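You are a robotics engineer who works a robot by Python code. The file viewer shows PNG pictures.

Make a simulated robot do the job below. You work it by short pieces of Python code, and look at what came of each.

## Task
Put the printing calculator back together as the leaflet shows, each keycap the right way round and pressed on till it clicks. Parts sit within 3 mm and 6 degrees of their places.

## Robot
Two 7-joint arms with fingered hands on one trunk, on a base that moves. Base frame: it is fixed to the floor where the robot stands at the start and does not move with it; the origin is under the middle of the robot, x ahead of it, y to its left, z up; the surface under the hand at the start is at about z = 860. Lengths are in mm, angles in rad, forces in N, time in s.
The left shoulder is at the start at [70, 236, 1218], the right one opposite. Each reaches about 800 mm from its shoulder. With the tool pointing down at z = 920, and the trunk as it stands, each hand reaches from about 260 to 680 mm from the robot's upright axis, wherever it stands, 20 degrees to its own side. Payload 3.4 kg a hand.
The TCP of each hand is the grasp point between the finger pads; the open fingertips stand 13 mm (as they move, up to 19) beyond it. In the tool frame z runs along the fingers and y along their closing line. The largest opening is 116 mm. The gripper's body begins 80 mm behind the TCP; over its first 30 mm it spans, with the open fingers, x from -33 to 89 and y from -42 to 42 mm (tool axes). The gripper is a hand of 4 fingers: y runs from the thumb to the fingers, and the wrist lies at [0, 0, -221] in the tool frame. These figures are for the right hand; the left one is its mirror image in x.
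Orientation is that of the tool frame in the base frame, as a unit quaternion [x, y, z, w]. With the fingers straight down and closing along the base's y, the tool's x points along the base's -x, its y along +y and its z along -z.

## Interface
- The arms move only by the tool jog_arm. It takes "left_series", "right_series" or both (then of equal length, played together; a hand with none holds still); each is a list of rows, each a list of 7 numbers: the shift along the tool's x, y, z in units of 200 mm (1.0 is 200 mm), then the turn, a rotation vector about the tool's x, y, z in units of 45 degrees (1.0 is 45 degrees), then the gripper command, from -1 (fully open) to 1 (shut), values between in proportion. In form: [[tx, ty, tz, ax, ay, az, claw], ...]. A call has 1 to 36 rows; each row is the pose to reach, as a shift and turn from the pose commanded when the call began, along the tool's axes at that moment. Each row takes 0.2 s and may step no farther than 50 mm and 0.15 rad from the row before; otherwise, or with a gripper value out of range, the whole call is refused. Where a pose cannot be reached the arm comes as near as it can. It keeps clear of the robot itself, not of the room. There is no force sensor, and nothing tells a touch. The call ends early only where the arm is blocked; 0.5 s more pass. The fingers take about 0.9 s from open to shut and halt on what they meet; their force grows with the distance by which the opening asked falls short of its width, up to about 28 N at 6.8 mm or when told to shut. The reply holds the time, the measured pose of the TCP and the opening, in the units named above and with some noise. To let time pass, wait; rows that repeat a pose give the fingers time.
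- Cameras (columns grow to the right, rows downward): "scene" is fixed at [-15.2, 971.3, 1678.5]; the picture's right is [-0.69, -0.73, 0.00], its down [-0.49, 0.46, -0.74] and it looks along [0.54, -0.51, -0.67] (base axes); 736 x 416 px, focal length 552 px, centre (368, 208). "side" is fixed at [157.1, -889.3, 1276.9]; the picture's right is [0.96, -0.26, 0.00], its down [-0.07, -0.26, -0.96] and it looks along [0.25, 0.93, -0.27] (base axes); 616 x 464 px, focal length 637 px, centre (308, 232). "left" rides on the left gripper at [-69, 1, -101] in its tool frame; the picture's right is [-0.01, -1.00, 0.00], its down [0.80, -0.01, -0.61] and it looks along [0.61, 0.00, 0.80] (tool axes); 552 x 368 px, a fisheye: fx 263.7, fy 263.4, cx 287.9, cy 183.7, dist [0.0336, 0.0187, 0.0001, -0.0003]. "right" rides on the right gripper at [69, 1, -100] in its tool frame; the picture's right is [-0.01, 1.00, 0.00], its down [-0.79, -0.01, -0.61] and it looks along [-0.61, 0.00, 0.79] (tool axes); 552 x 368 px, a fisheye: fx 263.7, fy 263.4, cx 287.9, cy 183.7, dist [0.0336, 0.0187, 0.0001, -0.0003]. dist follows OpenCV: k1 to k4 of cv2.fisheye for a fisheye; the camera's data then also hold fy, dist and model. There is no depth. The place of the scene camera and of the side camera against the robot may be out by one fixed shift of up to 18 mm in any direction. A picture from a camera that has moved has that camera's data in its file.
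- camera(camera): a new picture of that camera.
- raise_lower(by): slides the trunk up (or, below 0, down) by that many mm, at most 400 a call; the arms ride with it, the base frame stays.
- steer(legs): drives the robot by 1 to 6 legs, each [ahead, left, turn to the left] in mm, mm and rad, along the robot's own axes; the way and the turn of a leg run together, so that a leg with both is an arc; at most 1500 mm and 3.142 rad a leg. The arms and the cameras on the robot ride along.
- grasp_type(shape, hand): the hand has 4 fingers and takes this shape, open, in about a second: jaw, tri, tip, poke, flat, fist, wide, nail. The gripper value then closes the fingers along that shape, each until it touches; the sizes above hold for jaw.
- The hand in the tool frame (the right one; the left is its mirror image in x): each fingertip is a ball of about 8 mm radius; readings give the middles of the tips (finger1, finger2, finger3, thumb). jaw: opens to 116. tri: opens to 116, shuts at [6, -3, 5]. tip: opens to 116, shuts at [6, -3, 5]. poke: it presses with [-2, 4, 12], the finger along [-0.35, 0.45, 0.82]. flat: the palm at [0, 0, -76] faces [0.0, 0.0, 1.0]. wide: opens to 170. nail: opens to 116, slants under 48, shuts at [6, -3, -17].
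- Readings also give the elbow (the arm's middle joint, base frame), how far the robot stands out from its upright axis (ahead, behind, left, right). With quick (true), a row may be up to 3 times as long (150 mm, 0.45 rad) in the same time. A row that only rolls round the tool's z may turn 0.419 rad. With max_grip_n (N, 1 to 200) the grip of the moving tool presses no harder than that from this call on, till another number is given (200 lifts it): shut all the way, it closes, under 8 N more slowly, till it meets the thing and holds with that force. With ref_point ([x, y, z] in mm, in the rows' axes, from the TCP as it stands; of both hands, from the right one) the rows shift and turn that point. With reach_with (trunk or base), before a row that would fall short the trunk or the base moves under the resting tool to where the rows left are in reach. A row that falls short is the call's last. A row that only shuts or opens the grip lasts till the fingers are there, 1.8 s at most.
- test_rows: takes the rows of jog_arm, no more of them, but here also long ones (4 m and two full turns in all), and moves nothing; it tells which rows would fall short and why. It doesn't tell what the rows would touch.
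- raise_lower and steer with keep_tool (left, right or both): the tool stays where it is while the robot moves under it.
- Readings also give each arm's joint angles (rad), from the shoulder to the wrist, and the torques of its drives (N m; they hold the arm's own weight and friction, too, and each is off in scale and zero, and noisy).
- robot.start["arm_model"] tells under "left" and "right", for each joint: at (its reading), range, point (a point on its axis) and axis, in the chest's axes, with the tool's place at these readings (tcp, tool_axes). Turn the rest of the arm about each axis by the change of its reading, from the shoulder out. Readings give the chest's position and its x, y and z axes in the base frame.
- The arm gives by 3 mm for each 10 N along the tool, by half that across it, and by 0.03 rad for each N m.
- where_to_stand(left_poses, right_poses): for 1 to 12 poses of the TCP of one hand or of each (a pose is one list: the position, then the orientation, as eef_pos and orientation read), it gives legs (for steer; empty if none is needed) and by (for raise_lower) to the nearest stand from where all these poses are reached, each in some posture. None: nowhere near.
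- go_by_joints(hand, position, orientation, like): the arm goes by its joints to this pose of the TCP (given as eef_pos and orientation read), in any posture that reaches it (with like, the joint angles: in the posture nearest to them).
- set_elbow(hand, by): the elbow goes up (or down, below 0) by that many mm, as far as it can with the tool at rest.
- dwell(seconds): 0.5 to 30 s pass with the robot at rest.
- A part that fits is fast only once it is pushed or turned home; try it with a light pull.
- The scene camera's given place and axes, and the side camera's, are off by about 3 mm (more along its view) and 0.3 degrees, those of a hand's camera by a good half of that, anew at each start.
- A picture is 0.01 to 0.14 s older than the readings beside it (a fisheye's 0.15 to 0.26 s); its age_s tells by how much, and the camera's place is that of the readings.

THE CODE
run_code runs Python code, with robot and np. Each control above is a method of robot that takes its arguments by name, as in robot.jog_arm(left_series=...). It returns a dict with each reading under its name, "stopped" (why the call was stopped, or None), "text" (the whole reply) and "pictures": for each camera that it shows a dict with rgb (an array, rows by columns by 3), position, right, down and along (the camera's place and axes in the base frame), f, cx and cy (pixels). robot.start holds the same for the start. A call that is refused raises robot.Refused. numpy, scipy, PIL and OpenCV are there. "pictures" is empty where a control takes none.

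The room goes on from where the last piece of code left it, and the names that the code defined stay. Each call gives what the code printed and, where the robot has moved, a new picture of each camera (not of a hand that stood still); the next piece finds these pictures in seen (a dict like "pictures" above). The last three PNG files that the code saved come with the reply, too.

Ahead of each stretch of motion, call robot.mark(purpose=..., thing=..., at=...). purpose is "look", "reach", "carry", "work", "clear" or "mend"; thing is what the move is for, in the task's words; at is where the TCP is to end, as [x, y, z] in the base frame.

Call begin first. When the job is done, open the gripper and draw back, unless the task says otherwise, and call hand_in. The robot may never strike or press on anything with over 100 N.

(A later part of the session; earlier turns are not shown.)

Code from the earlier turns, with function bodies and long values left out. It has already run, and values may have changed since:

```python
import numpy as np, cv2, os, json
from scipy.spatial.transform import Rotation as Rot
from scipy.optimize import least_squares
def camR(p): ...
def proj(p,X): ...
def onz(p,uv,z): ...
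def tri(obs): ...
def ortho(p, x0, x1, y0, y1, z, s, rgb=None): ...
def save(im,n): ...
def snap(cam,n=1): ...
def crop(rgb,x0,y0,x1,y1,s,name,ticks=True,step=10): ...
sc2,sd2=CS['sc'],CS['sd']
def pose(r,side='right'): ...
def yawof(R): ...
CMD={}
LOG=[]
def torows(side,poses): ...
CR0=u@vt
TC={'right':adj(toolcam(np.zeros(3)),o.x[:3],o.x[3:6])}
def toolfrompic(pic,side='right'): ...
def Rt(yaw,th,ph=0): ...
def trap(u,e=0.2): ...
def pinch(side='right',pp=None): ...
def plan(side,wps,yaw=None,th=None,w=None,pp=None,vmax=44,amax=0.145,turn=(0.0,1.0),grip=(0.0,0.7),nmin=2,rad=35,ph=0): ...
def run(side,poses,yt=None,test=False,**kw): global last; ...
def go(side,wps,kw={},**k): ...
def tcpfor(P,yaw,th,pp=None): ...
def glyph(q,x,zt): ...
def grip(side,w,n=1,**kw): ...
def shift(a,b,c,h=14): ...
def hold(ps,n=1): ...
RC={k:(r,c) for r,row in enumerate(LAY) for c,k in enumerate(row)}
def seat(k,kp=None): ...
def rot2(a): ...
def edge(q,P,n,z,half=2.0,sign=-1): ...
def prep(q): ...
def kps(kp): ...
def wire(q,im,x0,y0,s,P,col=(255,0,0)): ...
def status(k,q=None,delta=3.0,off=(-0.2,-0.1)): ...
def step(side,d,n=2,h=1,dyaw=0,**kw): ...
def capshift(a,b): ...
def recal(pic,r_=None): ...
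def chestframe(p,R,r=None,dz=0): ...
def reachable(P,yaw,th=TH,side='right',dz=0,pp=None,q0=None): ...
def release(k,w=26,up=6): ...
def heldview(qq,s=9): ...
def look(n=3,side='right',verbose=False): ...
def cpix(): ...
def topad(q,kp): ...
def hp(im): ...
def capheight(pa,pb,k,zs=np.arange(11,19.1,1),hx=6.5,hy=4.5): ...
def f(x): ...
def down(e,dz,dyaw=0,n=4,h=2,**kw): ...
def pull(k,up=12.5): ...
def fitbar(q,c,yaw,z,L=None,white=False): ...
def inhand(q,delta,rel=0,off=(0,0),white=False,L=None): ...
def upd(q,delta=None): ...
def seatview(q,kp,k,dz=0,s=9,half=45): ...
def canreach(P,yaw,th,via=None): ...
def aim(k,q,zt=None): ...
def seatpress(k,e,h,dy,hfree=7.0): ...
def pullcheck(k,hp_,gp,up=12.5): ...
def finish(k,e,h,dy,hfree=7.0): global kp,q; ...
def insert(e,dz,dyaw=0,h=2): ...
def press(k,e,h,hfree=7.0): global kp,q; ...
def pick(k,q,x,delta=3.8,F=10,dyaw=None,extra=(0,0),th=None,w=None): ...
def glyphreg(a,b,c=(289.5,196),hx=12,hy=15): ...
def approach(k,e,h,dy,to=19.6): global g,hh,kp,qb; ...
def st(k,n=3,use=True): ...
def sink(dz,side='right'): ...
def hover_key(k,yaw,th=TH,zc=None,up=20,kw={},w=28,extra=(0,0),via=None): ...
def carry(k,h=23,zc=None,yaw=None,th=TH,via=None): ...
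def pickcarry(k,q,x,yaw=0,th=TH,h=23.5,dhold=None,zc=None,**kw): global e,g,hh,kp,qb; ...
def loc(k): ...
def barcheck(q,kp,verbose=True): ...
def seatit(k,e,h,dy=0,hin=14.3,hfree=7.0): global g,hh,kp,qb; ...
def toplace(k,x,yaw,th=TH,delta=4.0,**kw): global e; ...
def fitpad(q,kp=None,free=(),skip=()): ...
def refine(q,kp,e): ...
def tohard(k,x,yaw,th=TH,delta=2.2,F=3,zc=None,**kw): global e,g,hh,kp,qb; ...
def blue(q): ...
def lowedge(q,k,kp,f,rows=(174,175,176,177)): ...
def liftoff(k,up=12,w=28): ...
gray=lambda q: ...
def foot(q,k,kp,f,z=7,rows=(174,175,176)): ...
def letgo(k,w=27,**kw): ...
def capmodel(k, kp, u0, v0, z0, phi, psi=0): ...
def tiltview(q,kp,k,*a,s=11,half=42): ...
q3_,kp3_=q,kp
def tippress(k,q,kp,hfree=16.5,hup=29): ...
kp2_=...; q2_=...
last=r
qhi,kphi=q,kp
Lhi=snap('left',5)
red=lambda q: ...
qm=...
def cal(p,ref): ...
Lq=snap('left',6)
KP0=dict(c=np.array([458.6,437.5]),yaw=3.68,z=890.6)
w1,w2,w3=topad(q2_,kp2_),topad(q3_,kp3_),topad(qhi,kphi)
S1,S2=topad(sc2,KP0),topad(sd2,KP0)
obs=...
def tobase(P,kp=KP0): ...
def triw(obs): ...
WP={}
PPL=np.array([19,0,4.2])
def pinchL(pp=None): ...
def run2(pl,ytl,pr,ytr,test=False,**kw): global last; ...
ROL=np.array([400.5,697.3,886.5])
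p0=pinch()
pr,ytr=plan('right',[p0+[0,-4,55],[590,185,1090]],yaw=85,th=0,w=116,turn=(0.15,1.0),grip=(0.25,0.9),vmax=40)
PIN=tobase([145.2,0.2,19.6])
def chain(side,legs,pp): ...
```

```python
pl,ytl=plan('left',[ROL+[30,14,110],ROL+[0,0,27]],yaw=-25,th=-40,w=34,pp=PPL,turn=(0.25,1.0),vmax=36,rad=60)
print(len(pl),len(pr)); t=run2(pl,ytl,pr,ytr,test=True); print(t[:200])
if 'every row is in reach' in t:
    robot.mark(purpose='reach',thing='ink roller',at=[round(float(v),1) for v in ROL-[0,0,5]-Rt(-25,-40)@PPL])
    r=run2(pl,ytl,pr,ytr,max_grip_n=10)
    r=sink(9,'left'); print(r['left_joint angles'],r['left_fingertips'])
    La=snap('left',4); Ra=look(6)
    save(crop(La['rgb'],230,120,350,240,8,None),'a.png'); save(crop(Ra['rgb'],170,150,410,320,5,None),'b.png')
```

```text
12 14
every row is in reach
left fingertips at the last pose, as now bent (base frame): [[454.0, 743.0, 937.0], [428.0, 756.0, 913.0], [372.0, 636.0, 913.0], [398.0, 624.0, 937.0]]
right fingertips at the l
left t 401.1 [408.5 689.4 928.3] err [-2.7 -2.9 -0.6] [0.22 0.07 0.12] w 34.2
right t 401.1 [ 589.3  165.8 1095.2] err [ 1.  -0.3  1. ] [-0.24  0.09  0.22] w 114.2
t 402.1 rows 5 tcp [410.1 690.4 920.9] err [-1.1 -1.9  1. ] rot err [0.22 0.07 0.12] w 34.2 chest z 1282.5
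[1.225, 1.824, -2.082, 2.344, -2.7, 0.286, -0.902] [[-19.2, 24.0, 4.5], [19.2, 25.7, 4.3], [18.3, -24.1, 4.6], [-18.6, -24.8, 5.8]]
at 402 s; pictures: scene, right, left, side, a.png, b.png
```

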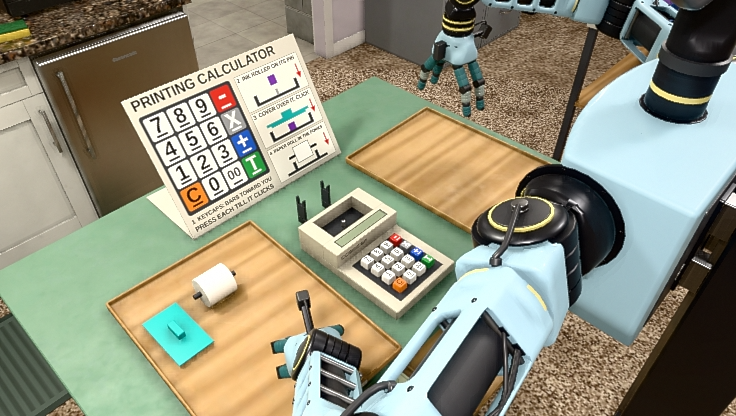

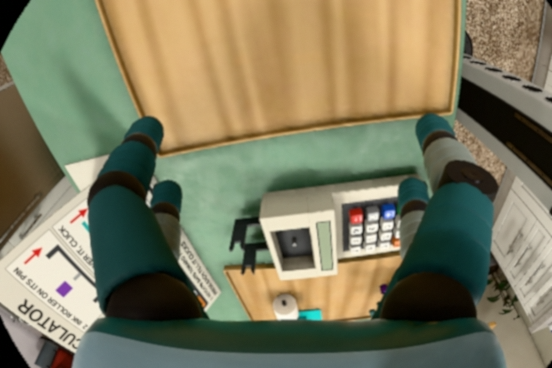

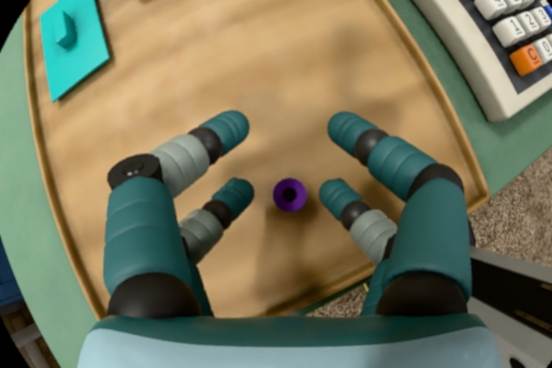

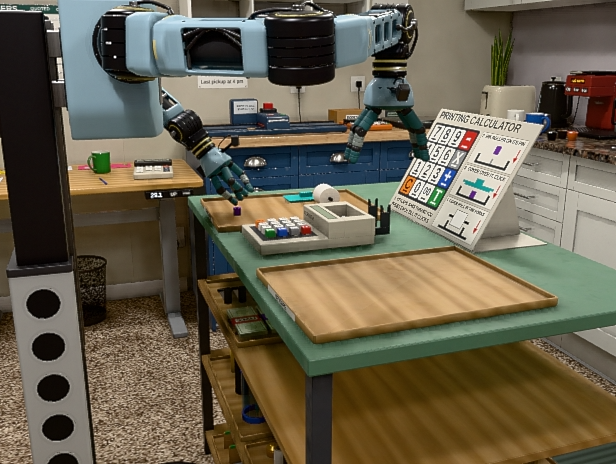

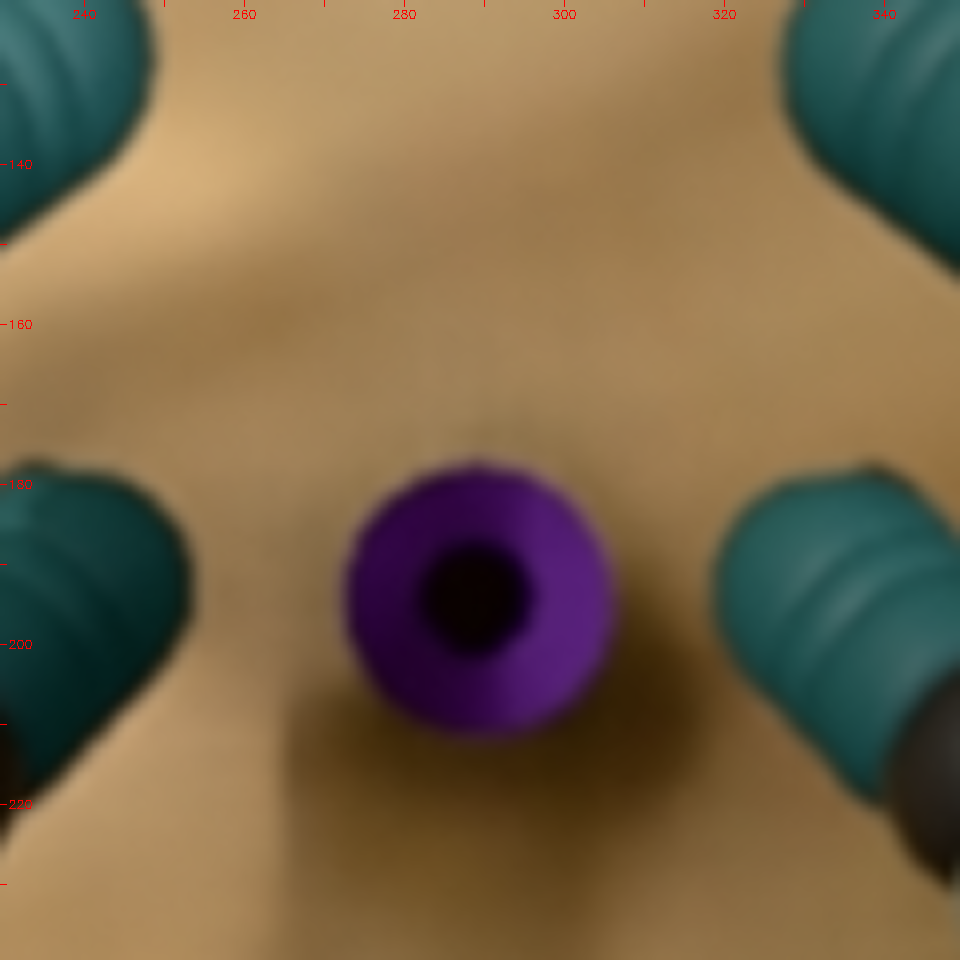

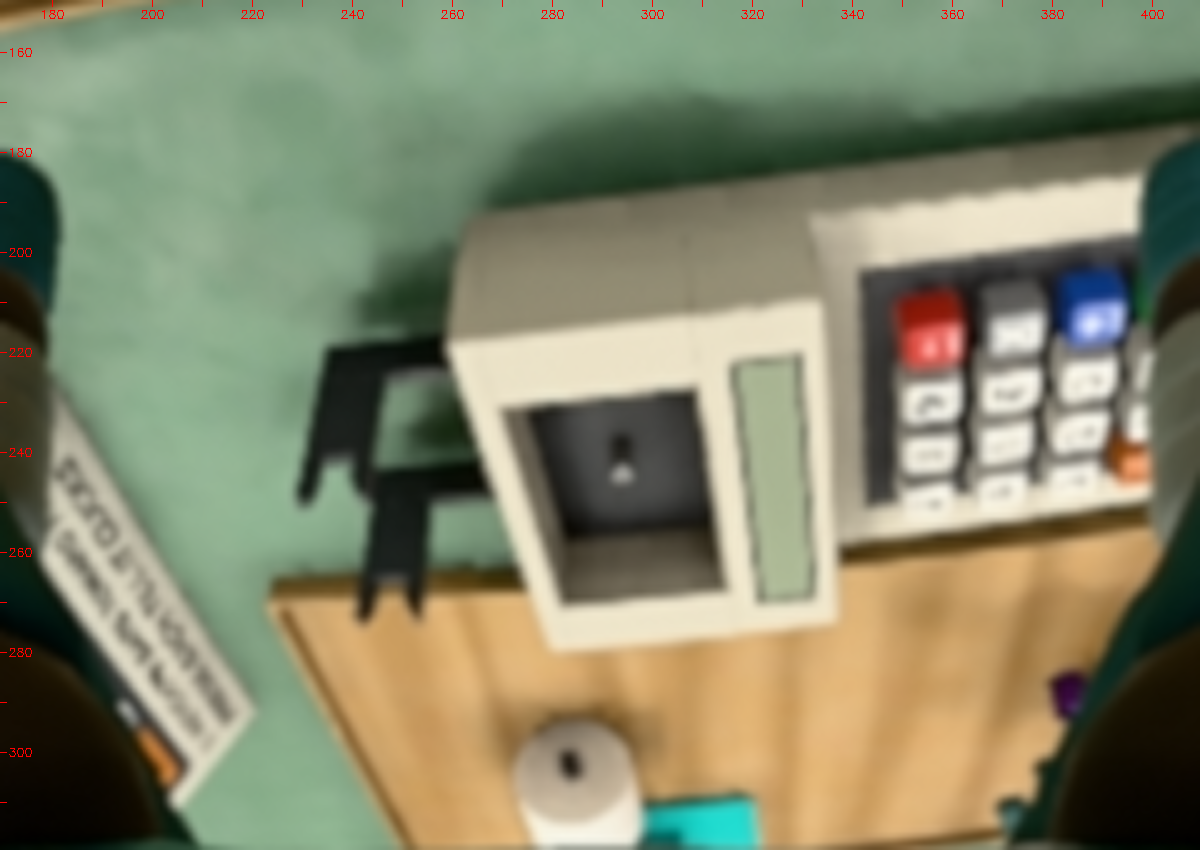

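```python
SCa=cal(snap('scene',12),sc2); SDa=cal(snap('side',12),sd2); Ra=look(10)
ims=[]
for p_ in (Ra,SCa,SDa):
    pp_=topad(p_,KP0); im=np.clip(ortho(pp_,-62,62,-62,62,15.1,5),0,255).astype(np.uint8).copy()
    for k in RC:
        l=loc(k); cv2.rectangle(im,(int((62-l[1]-8.85)*5),int((62-l[0]-8.85)*5)),(int((62-l[1]+8.85)*5),int((62-l[0]+8.85)*5)),(255,0,255),1)
    ims.append(im)
save(np.hstack(ims[:2]),'a.png')
save(crop(SDa['rgb'],250,210,320,245,16,None),'b.png')
save(crop(SCa['rgb'],140,25,350,245,5,None),'c.png')
```

```text
at 402 s; pictures: a.png, b.png, c.png
```

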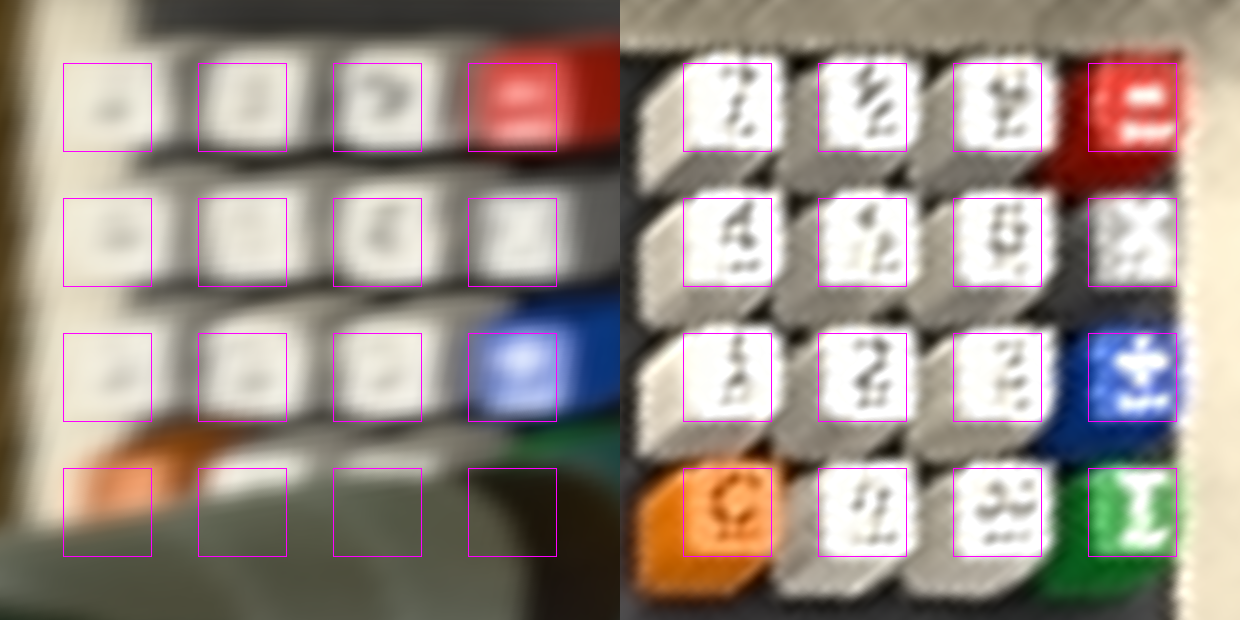

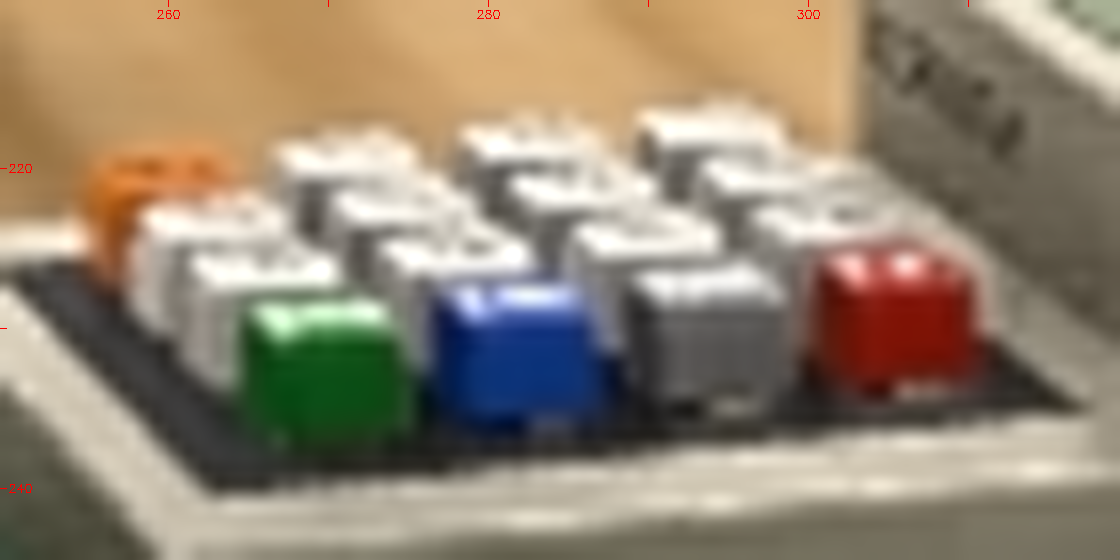

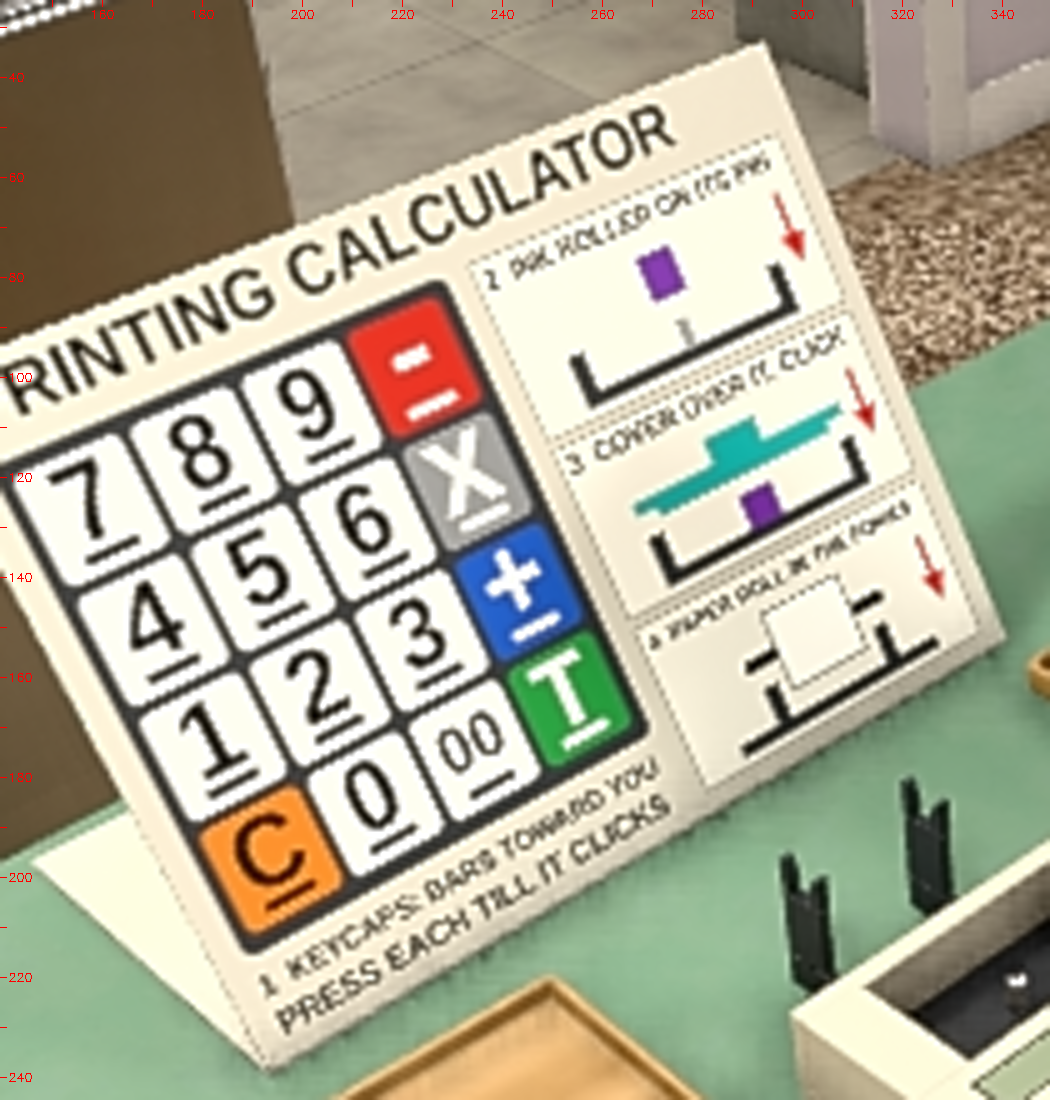

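```python
def camtool(pic,r,side):
    p,R=pose(r,side); return R.T@(pic['position']-p),np.array([R.T@pic[k] for k in('right','down','along')])
print(camtool(La,last,'left')); print(camtool(Lq,LOG[-2] if 'left_eef_pos' in LOG[-2] else last,'left')); print(camtool(Lhi,Lhi['last'],'left'))
CL0=CR0*np.array([[1,-1,1],[-1,1,1],[-1,1,1]]); print(CL0)
TL=dict({k:v for k,v in La.items() if k not in('rgb',)}); TL.update(position=np.array([-68.7,0.5,-101.3]),right=CL0[0],down=CL0[1],along=CL0[2]); TL['rgb']=La['rgb']
im=crop(La['rgb'],200,100,380,230,6,None)
for t in last['left_fingertips']:
    u=proj(TL,t)[0]; d=np.linalg.norm(np.array(t)-TL['position']); print(t,u.round(1),round(8*263.7/d,1))
    cv2.circle(im,tuple(((u-[200,100]+.5)*6-.5).round().astype(int).tolist()),int(8*263.7/d*6),(255,0,0),1)
save(im,'a.png')
im=crop(qm['rgb'],200,100,380,230,6,None); tr=TC['right']
for t in LOG[-2]['right_fingertips']:
    u=proj(tr,t)[0]; d=np.linalg.norm(np.array(t)-tr['position']); print(t,u.round(1),round(8*263.7/d,1))
    cv2.circle(im,tuple(((u-[200,100]+.5)*6-.5).round().astype(int).tolist()),int(8*263.7/d*6),(255,0,0),1)
save(im,'b.png')
```

```text
(array([ -69.39219565,    0.77885633, -100.33646678]), array([[-0.01007895, -0.99997039, -0.00097564],
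       [ 0.7952712 , -0.00745423, -0.60621569],
       [ 0.60618159, -0.00685051,  0.79526652]]))
(array([ -69.81371927,    0.64432618, -101.34455805]), array([[-0.01124514, -0.99989136,  0.00062765],
       [ 0.79444441, -0.00924389, -0.60725831],
       [ 0.60725517, -0.00635102,  0.79445851]]))
(array([ -69.92442608,    0.84046861, -100.74516489]), array([[-0.01104782, -0.99987942,  0.00182803],
       [ 0.79387552, -0.00987355, -0.60805825],
       [ 0.6080027 , -0.00521508,  0.79385782]]))
[[-0.00960978 -0.99995382  0.0001018 ]
 [ 0.79424515 -0.00757102 -0.60755026]
 [ 0.60752143 -0.00591928  0.79428123]]
[-19.2, 24.0, 4.5] [233.9 127.1] 17.7
[19.2, 25.7, 4.3] [238.4 194.1] 15.1
[18.3, -24.1, 4.6] [333.2 193.1] 15.2
[-18.6, -24.8, 5.8] [343.  128.1] 17.4
[19.0, 22.2, 4.9] [340.2 126. ] 18.2
[-19.1, 21.5, 4.7] [331.4 194.1] 15.5
[-18.8, -20.3, 4.7] [249.8 194.3] 15.6
[18.7, -22.4, 5.9] [237.5 126.5] 18.0
at 402 s; pictures: a.png, b.png
```

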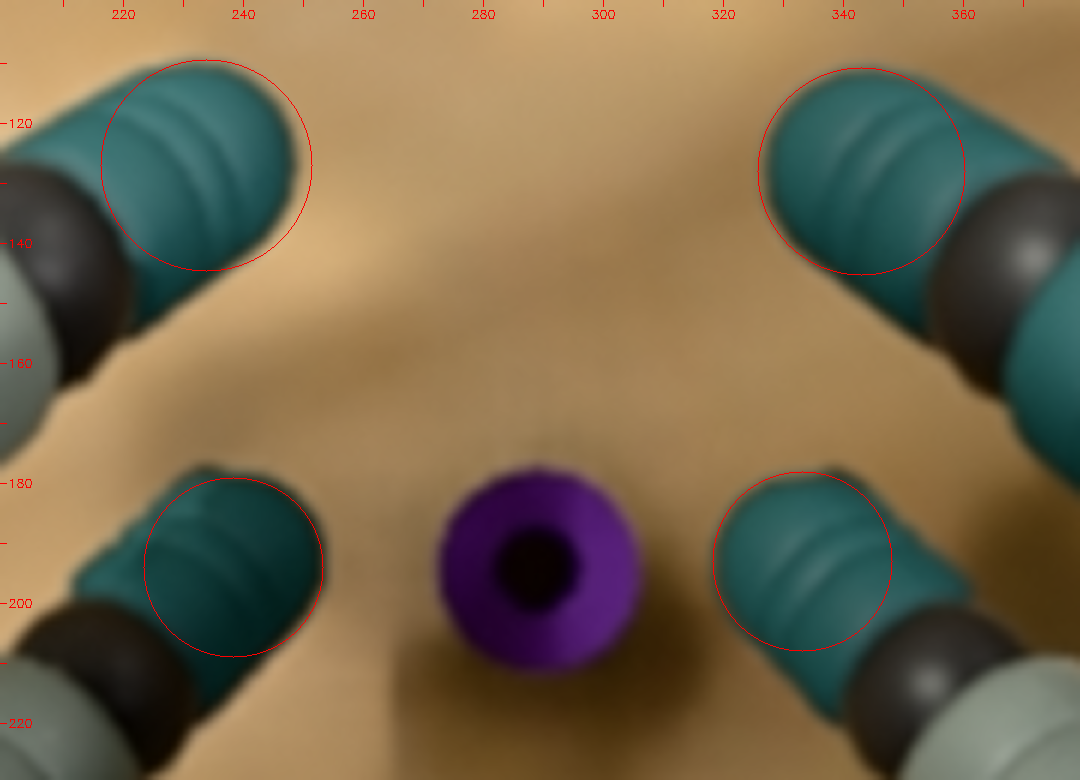

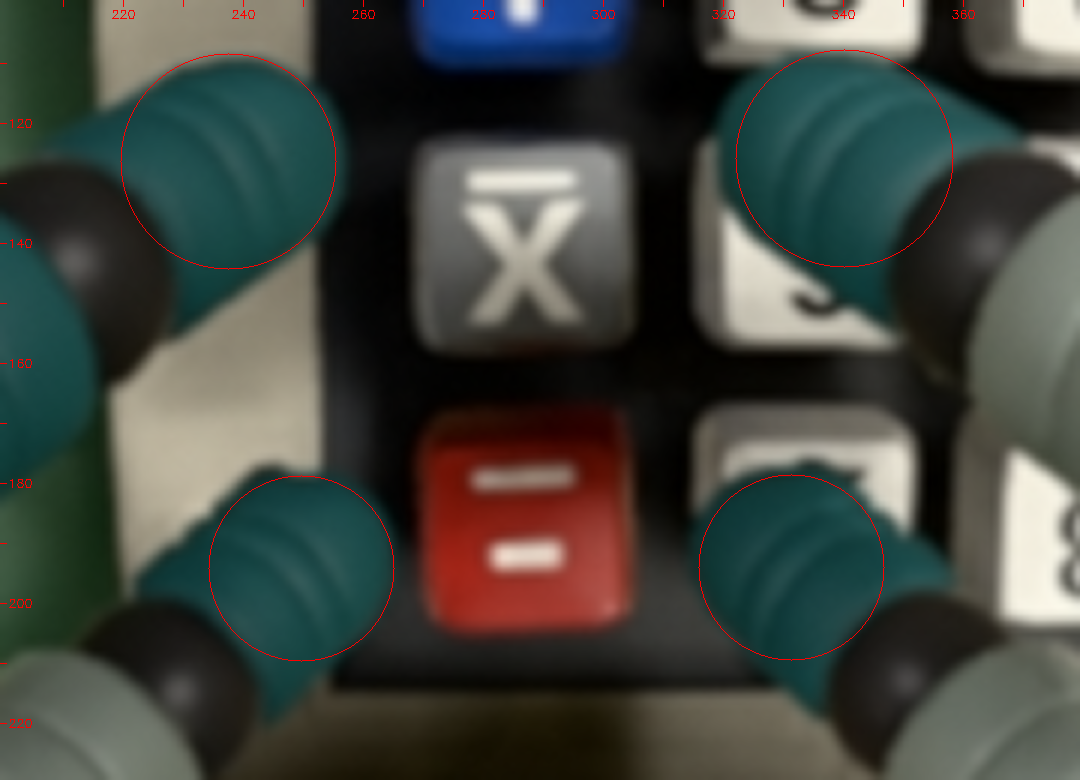

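```python
TL['position']=np.array([-69.3,0.8,-100.9]); TL['rgb']=None; TC['left']=TL
def toolfrompic(pic,side='right'):
    C0,m=(CR0,[68.7,0.5,-101.3]) if side=='right' else (CL0,[-69.3,0.8,-100.9])
    R=camR(pic).T@C0; u,s_,vt=np.linalg.svd(R); R=u@vt
    return np.array(pic['position'])-R@np.array(m),R
def purple(q): a=q['rgb']; return (a[...,2]-a[...,1])/(a.sum(2)+40)
def circfit(P):
    f=lambda x:np.hypot(*(P-x[:2]).T)-x[2]; o=least_squares(f,[*P.mean(0),8],loss='soft_l1',f_scale=0.15); return o.x,np.std(f(o.x))
def radial(q,img,c,z,r0,r1,sign,angs=np.arange(0,360,6)):
    rs=np.arange(r0,r1,0.05); P=[]
    for a in np.radians(angs):
        X=np.c_[c[0]+rs*np.cos(a),c[1]+rs*np.sin(a),np.full(len(rs),z)]; uv=proj(q,X).astype(np.float32)
        v=cv2.remap(img.astype(np.float32),uv[None,:,0],uv[None,:,1],cv2.INTER_CUBIC)[0]; v=cv2.GaussianBlur(v[None],(0,0),5)[0]; g_=np.gradient(v)*sign; i=g_[6:-6].argmax()+6; P.append(X[i,:2])
    return circfit(np.array(P))
La=look(4,'left'); pm=La['tcp']+La['R']@PPL; c0=onz(La,(289.3,194.8),885)[0]
o_,s1=radial(La,purple(La),c0,885,8,12.5,-1); h_,s2=radial(La,gray(La),c0,885,2.5,6,1); print('pinch',pm.round(2),'outer',o_.round(2),round(s1,2),'hole',h_.round(2),round(s2,2))
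off=pinchL()-pm; T=np.r_[o_[:2],880.5]-La['R']@[0,0.5,0]+off; print(T,off)
ps,yt=plan('left',[T+[0,0,12],T],nmin=4,rad=10,pp=PPL); ps=hold(ps,1); ps.append((ps[-1][0],ps[-1][1],1.0))
t=run('left',ps,yt,test=True); assert 'every row is in reach' in t,t
r=run('left',ps,yt,max_grip_n=8); print(r['left_fingertips'])
Lb=look(4,'left'); pm=Lb['tcp']+Lb['R']@PPL; print(pm.round(2))
save(crop(Lb['rgb'],245,155,335,235,11,None),'a.png')
```

```text
pinch [399.59 695.24 905.32] outer [399.22 693.86   9.95] 0.22 hole [400.01 694.14   4.27] 0.13
[399.9225278  695.46702121 879.6823823 ] [ 0.90865218  2.06451644 -0.8163698 ]
t 405.4 rows 6 tcp [409.7 689.8 895. ] err [-1.  -0.7 -0.1] rot err [0.22 0.07 0.12] w 6.4 chest z 1282.5
[[-19.0, 6.1, 4.1], [18.6, 14.9, 4.2], [18.9, -13.5, 3.6], [-19.1, -6.3, 3.3]]
[398.47 694.67 879.87]
at 407 s; pictures: scene, left, side, a.png
```

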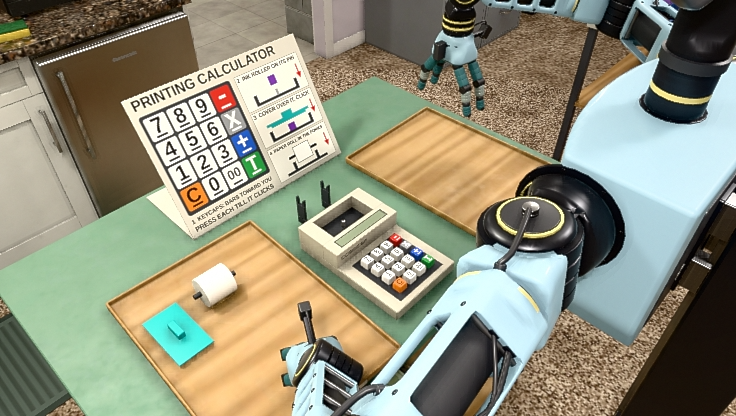

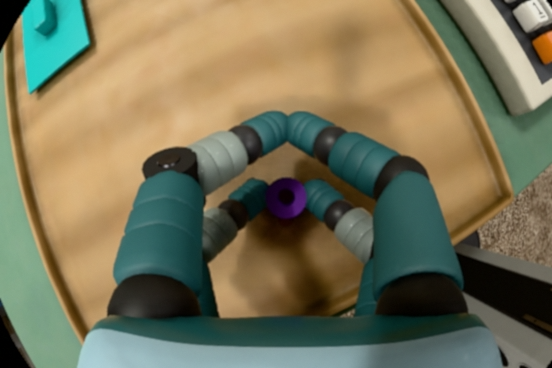

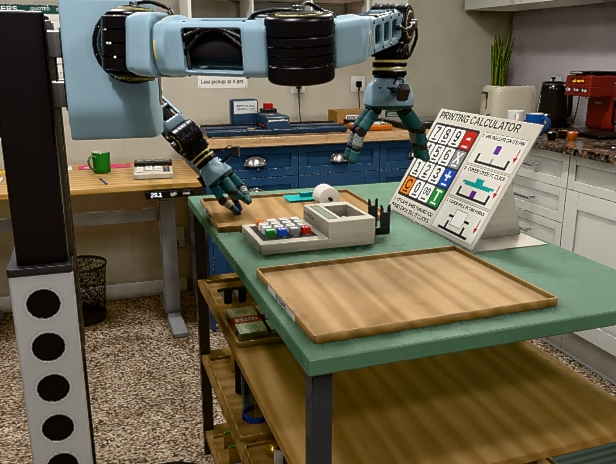

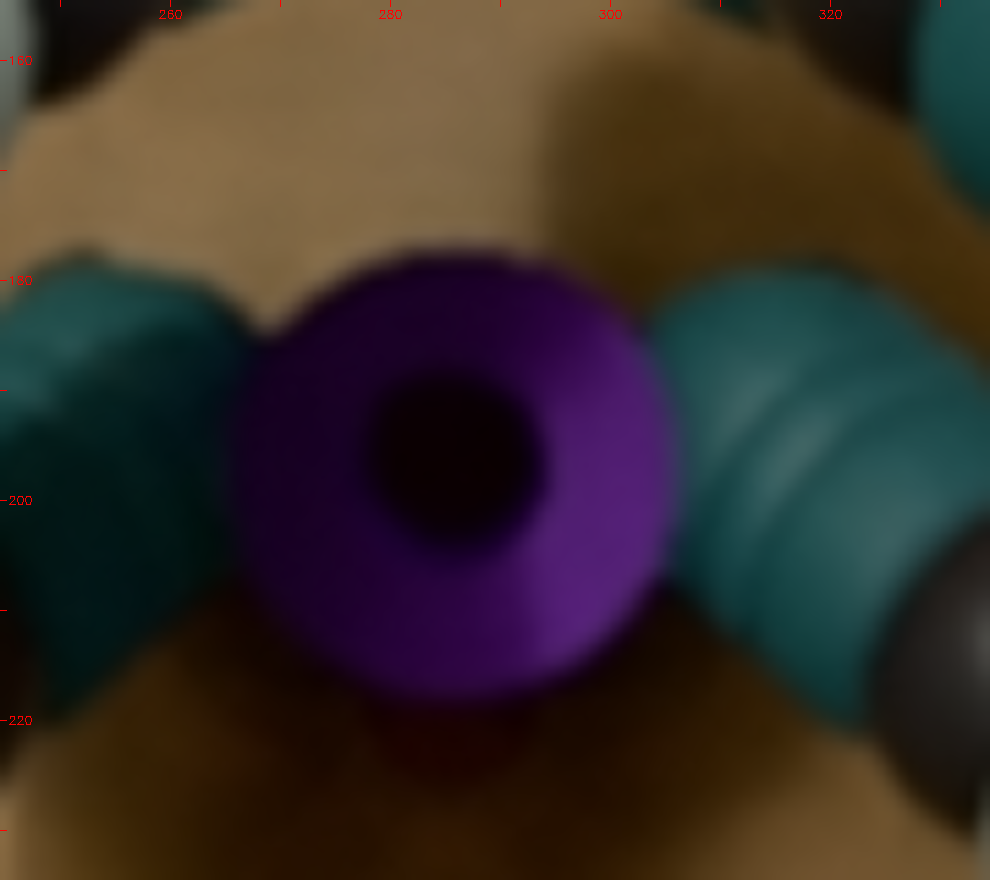

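```python
def rolfit(q,dz=5.0):
    pm=q['tcp']+q['R']@PPL; z=pm[2]+dz; c0=onz(q,ROLPX,z)[0]; ty=np.radians(yawof(q['R']))
    angs=np.degrees(ty)+np.r_[np.arange(-50,51,5),np.arange(130,231,5)]
    o_,s1=radial(q,purple(q)*0+q['rgb'][...,2]-q['rgb'][...,1]*0.9,c0,z,8.3,12,-1,np.arange(0,360,6)); 
    return o_,s1,pm
ROLPX=(285.8,197.5)
o_,s1,pm=rolfit(Lb); offR=(o_[:2]-pm[:2])@rot2(yawof(Lb['R'])); print(o_.round(2),s1,'in hand',offR.round(2))
s=PIN[:2]-rot2(3.7)@offR+[0.9,1.0]; p0=pinchL()
robot.mark(purpose='carry',thing='ink roller',at=[round(float(v),1) for v in np.r_[s,911]-Rt(3.7,-40)@PPL])
ps,yt=plan('left',[p0+[0,0,48],[s[0]-70,s[1]+85,966],[s[0],s[1],964],[s[0],s[1],944]],yaw=3.7,th=-40,pp=PPL,turn=(0.2,0.9),vmax=36,rad=30)
t=run('left',ps,yt,test=True); assert 'every row is in reach' in t,t
r=run('left',ps,yt,max_grip_n=4); r=sink(10,'left'); print(r['left_fingertips'],r['left_joint angles'])
Lc=look(4,'left'); Rc=look(6); print((Lc['tcp']+Lc['R']@PPL).round(2))
save(crop(np.clip(Lc['rgb']*1.5,0,255),245,155,335,235,11,None),'a.png'); save(crop(np.clip(Rc['rgb']*1.3,0,255),260,215,330,285,12,None),'b.png')
```

```text
[398.   696.04  10.26] 0.17620616030961236 in hand [-1.01  1.05]
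t 411.7 rows 14 tcp [616.1 447.3 960.7] err [-1.2 -0.5  1.3] rot err [-0.1   0.12 -0.08] w 5.3 chest z 1283.7
t 412.8 rows 5 tcp [616.7 446.9 948.7] err [-0.6 -0.9 -0.7] rot err [-0.21  0.12 -0.12] w 5.3 chest z 1283.7
[[-19.0, 6.1, 4.1], [18.8, 15.3, 3.6], [19.1, -15.1, 4.1], [-19.1, -7.0, 3.9]] [1.36, 0.456, -1.852, 1.792, -2.59, 1.234, 0.098]
[604.54 446.52 933.06]
at 413 s; pictures: scene, left, side, a.png, b.png
```

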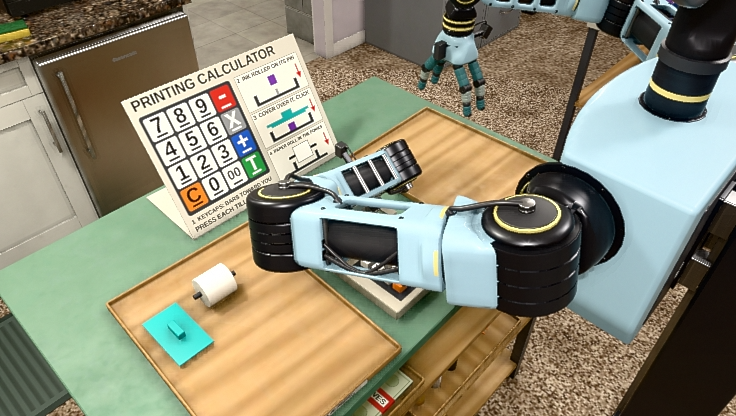

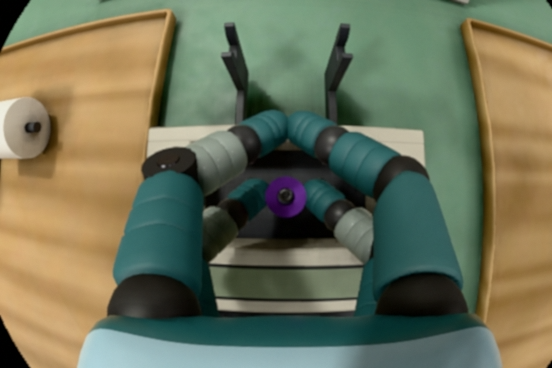

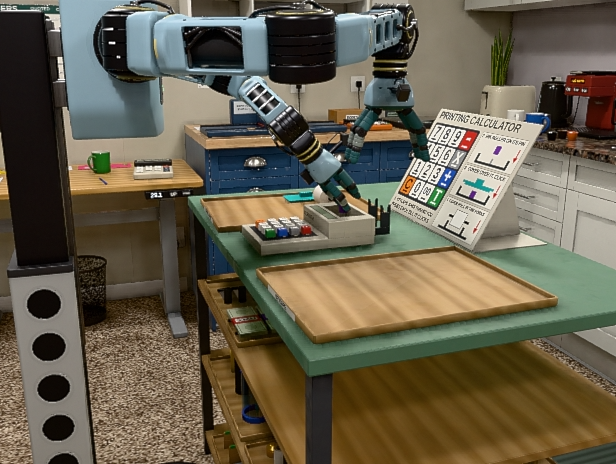

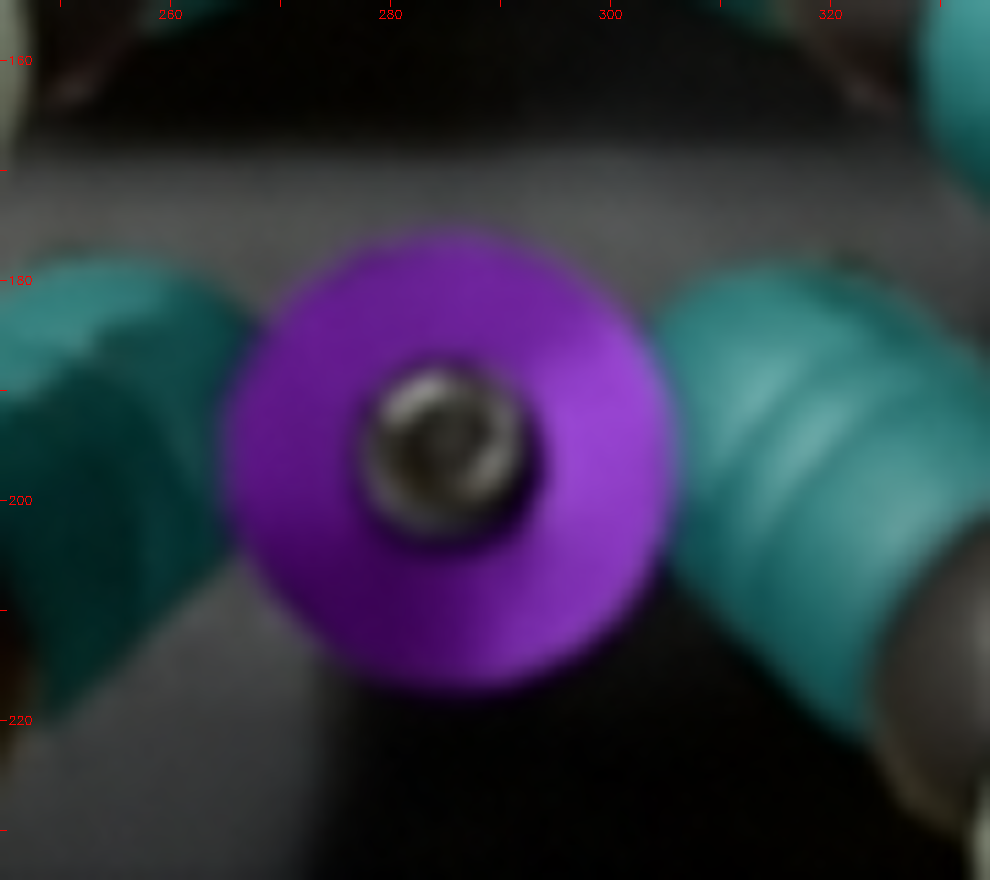

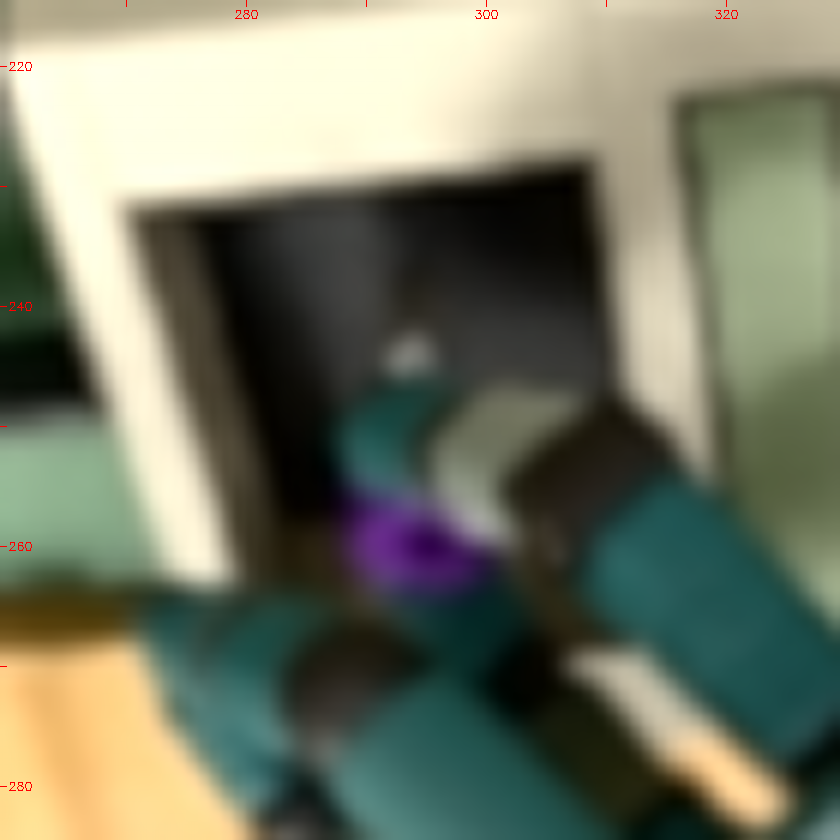

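```python
def stepL(d,fs=((.8,.35),(1,.7),(1,1),(1,1),(1,1)),dyaw=0,pp=None,**kw):
    c=CMD['left']; pp=PPL if pp is None else pp; d=np.array(d,float); p0=pinchL(pp); R=Rot.from_euler('z',dyaw,degrees=True).as_matrix()@c['R']
    return run('left',[(p0+d*[a,a,b]-R@pp,R,c['c']) for a,b in fs],(c['yaw']+dyaw,c['th']),**kw)
Lwell=Lc
r=stepL([0.4,0.6,-5.8]); Lc=look(4,'left'); print((Lc['tcp']+Lc['R']@PPL).round(2),r['left_fingertips'][1:3])
def holeview(q):
    im=crop(np.clip(q['rgb']*1.5,0,255),260,171,311,222,18,None); return im
save(holeview(Lc),'a.png')
```

```text
t 413.9 rows 5 tcp [617.6 448.1 943.2] err [-0.1 -0.3 -0.4] rot err [-0.21  0.12 -0.12] w 5.3 chest z 1283.7
[605.7  447.31 928.11] [[18.8, 15.3, 3.6], [19.1, -15.1, 4.1]]
at 414 s; pictures: scene, left, side, a.png
```

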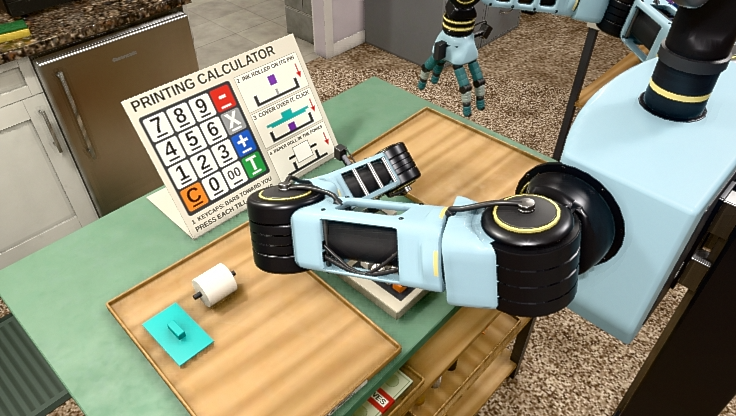

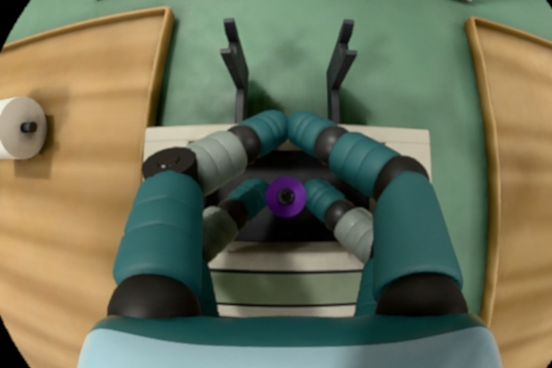

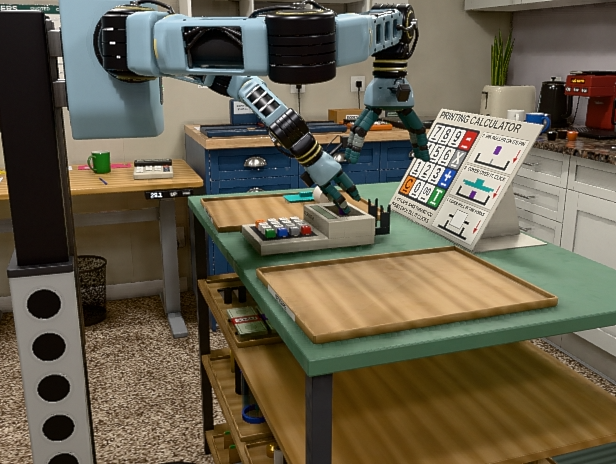

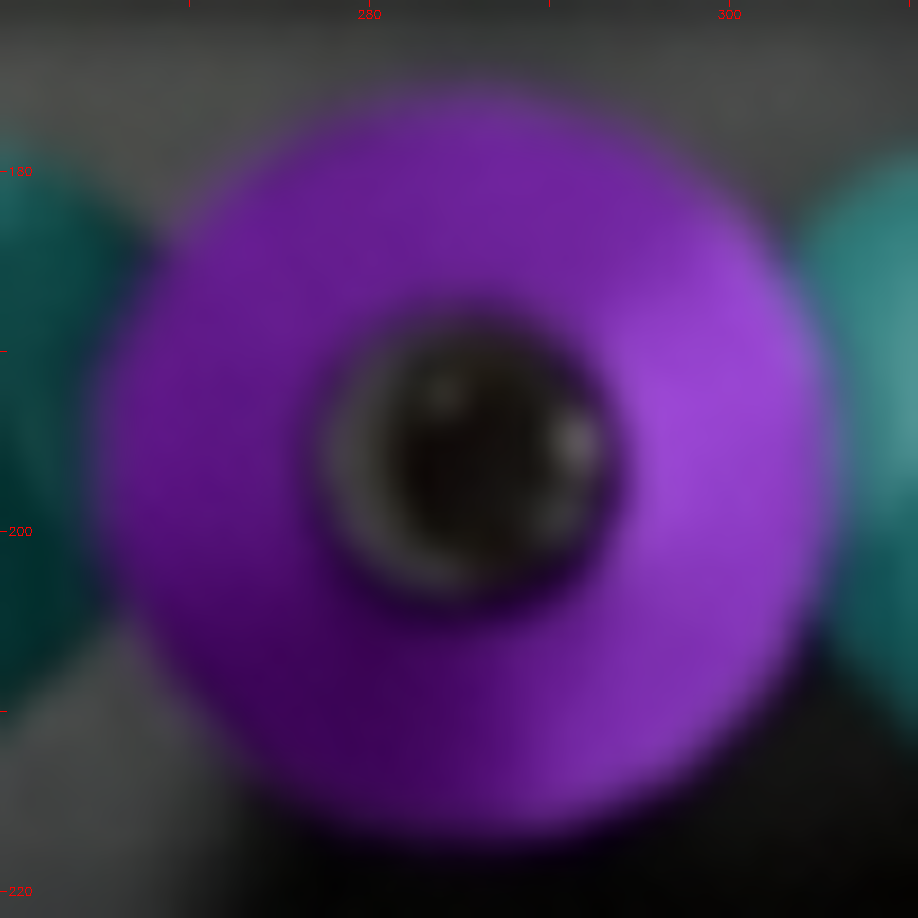

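```python
r=stepL([-0.15,-0.75,-4.5],fs=((1,.15),(1,.4),(1,.75),(1,1),(1,1),(1,1))); Lc=look(4,'left'); print((Lc['tcp']+Lc['R']@PPL).round(2),r['left_fingertips'][1:3],r['left_joint torques'])
save(holeview(Lc),'a.png')
```

```text
t 415.2 rows 6 tcp [617.1 447.7 939.2] err [-0.4  0.   0.1] rot err [-0.1   0.12 -0.08] w 5.3 chest z 1283.7
[605.64 446.76 923.51] [[18.8, 15.3, 3.6], [19.1, -15.1, 4.1]] [11.3, 0.19, 6.02, 1.22, -0.53, 0.15, -0.01]
at 415 s; pictures: scene, left, side, a.png
```

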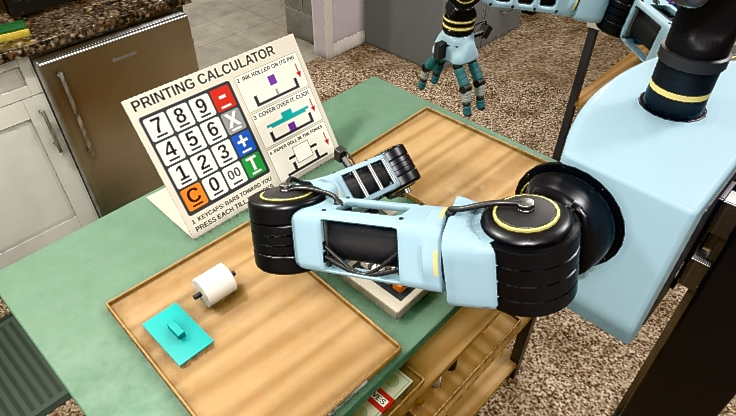

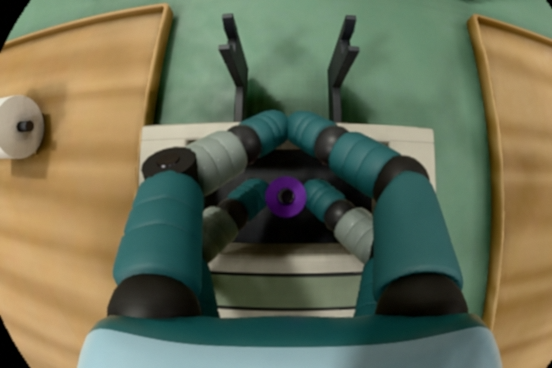

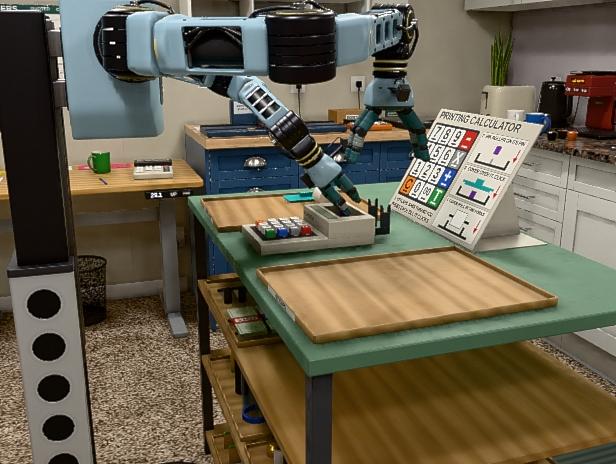

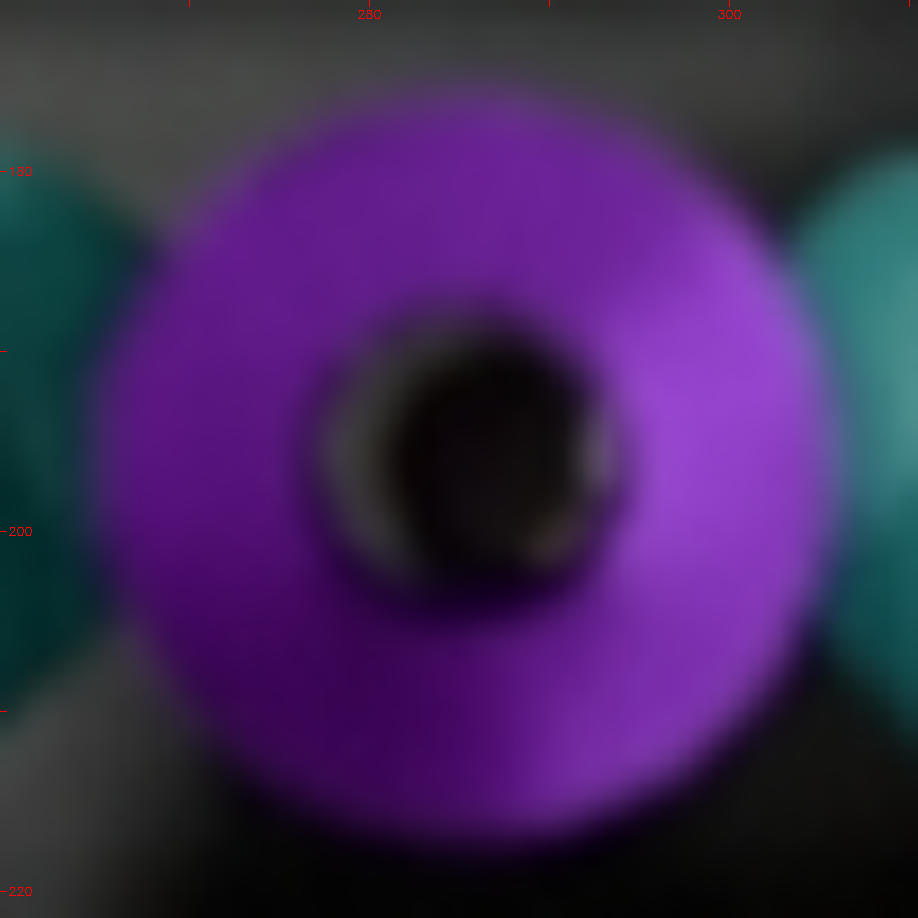

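```python
r=stepL([-0.35,-0.8,-4.0],fs=((1,.1),(1,.35),(1,.7),(1,1),(1,1),(1,1))); Lc=look(4,'left'); print((Lc['tcp']+Lc['R']@PPL).round(2),r['left_fingertips'][1:3],r['left_joint torques'])
save(holeview(Lc),'a.png')
```

```text
t 416.5 rows 6 tcp [616.9 447.6 935.3] err [-0.3  0.7  0.2] rot err [-0.1   0.12 -0.08] w 5.3 chest z 1283.7
[605.18 446.3  920.06] [[18.8, 15.3, 3.6], [19.1, -15.1, 4.1]] [11.24, -0.27, 5.79, 1.23, -0.54, 0.15, -0.05]
at 417 s; pictures: scene, left, side, a.png
```

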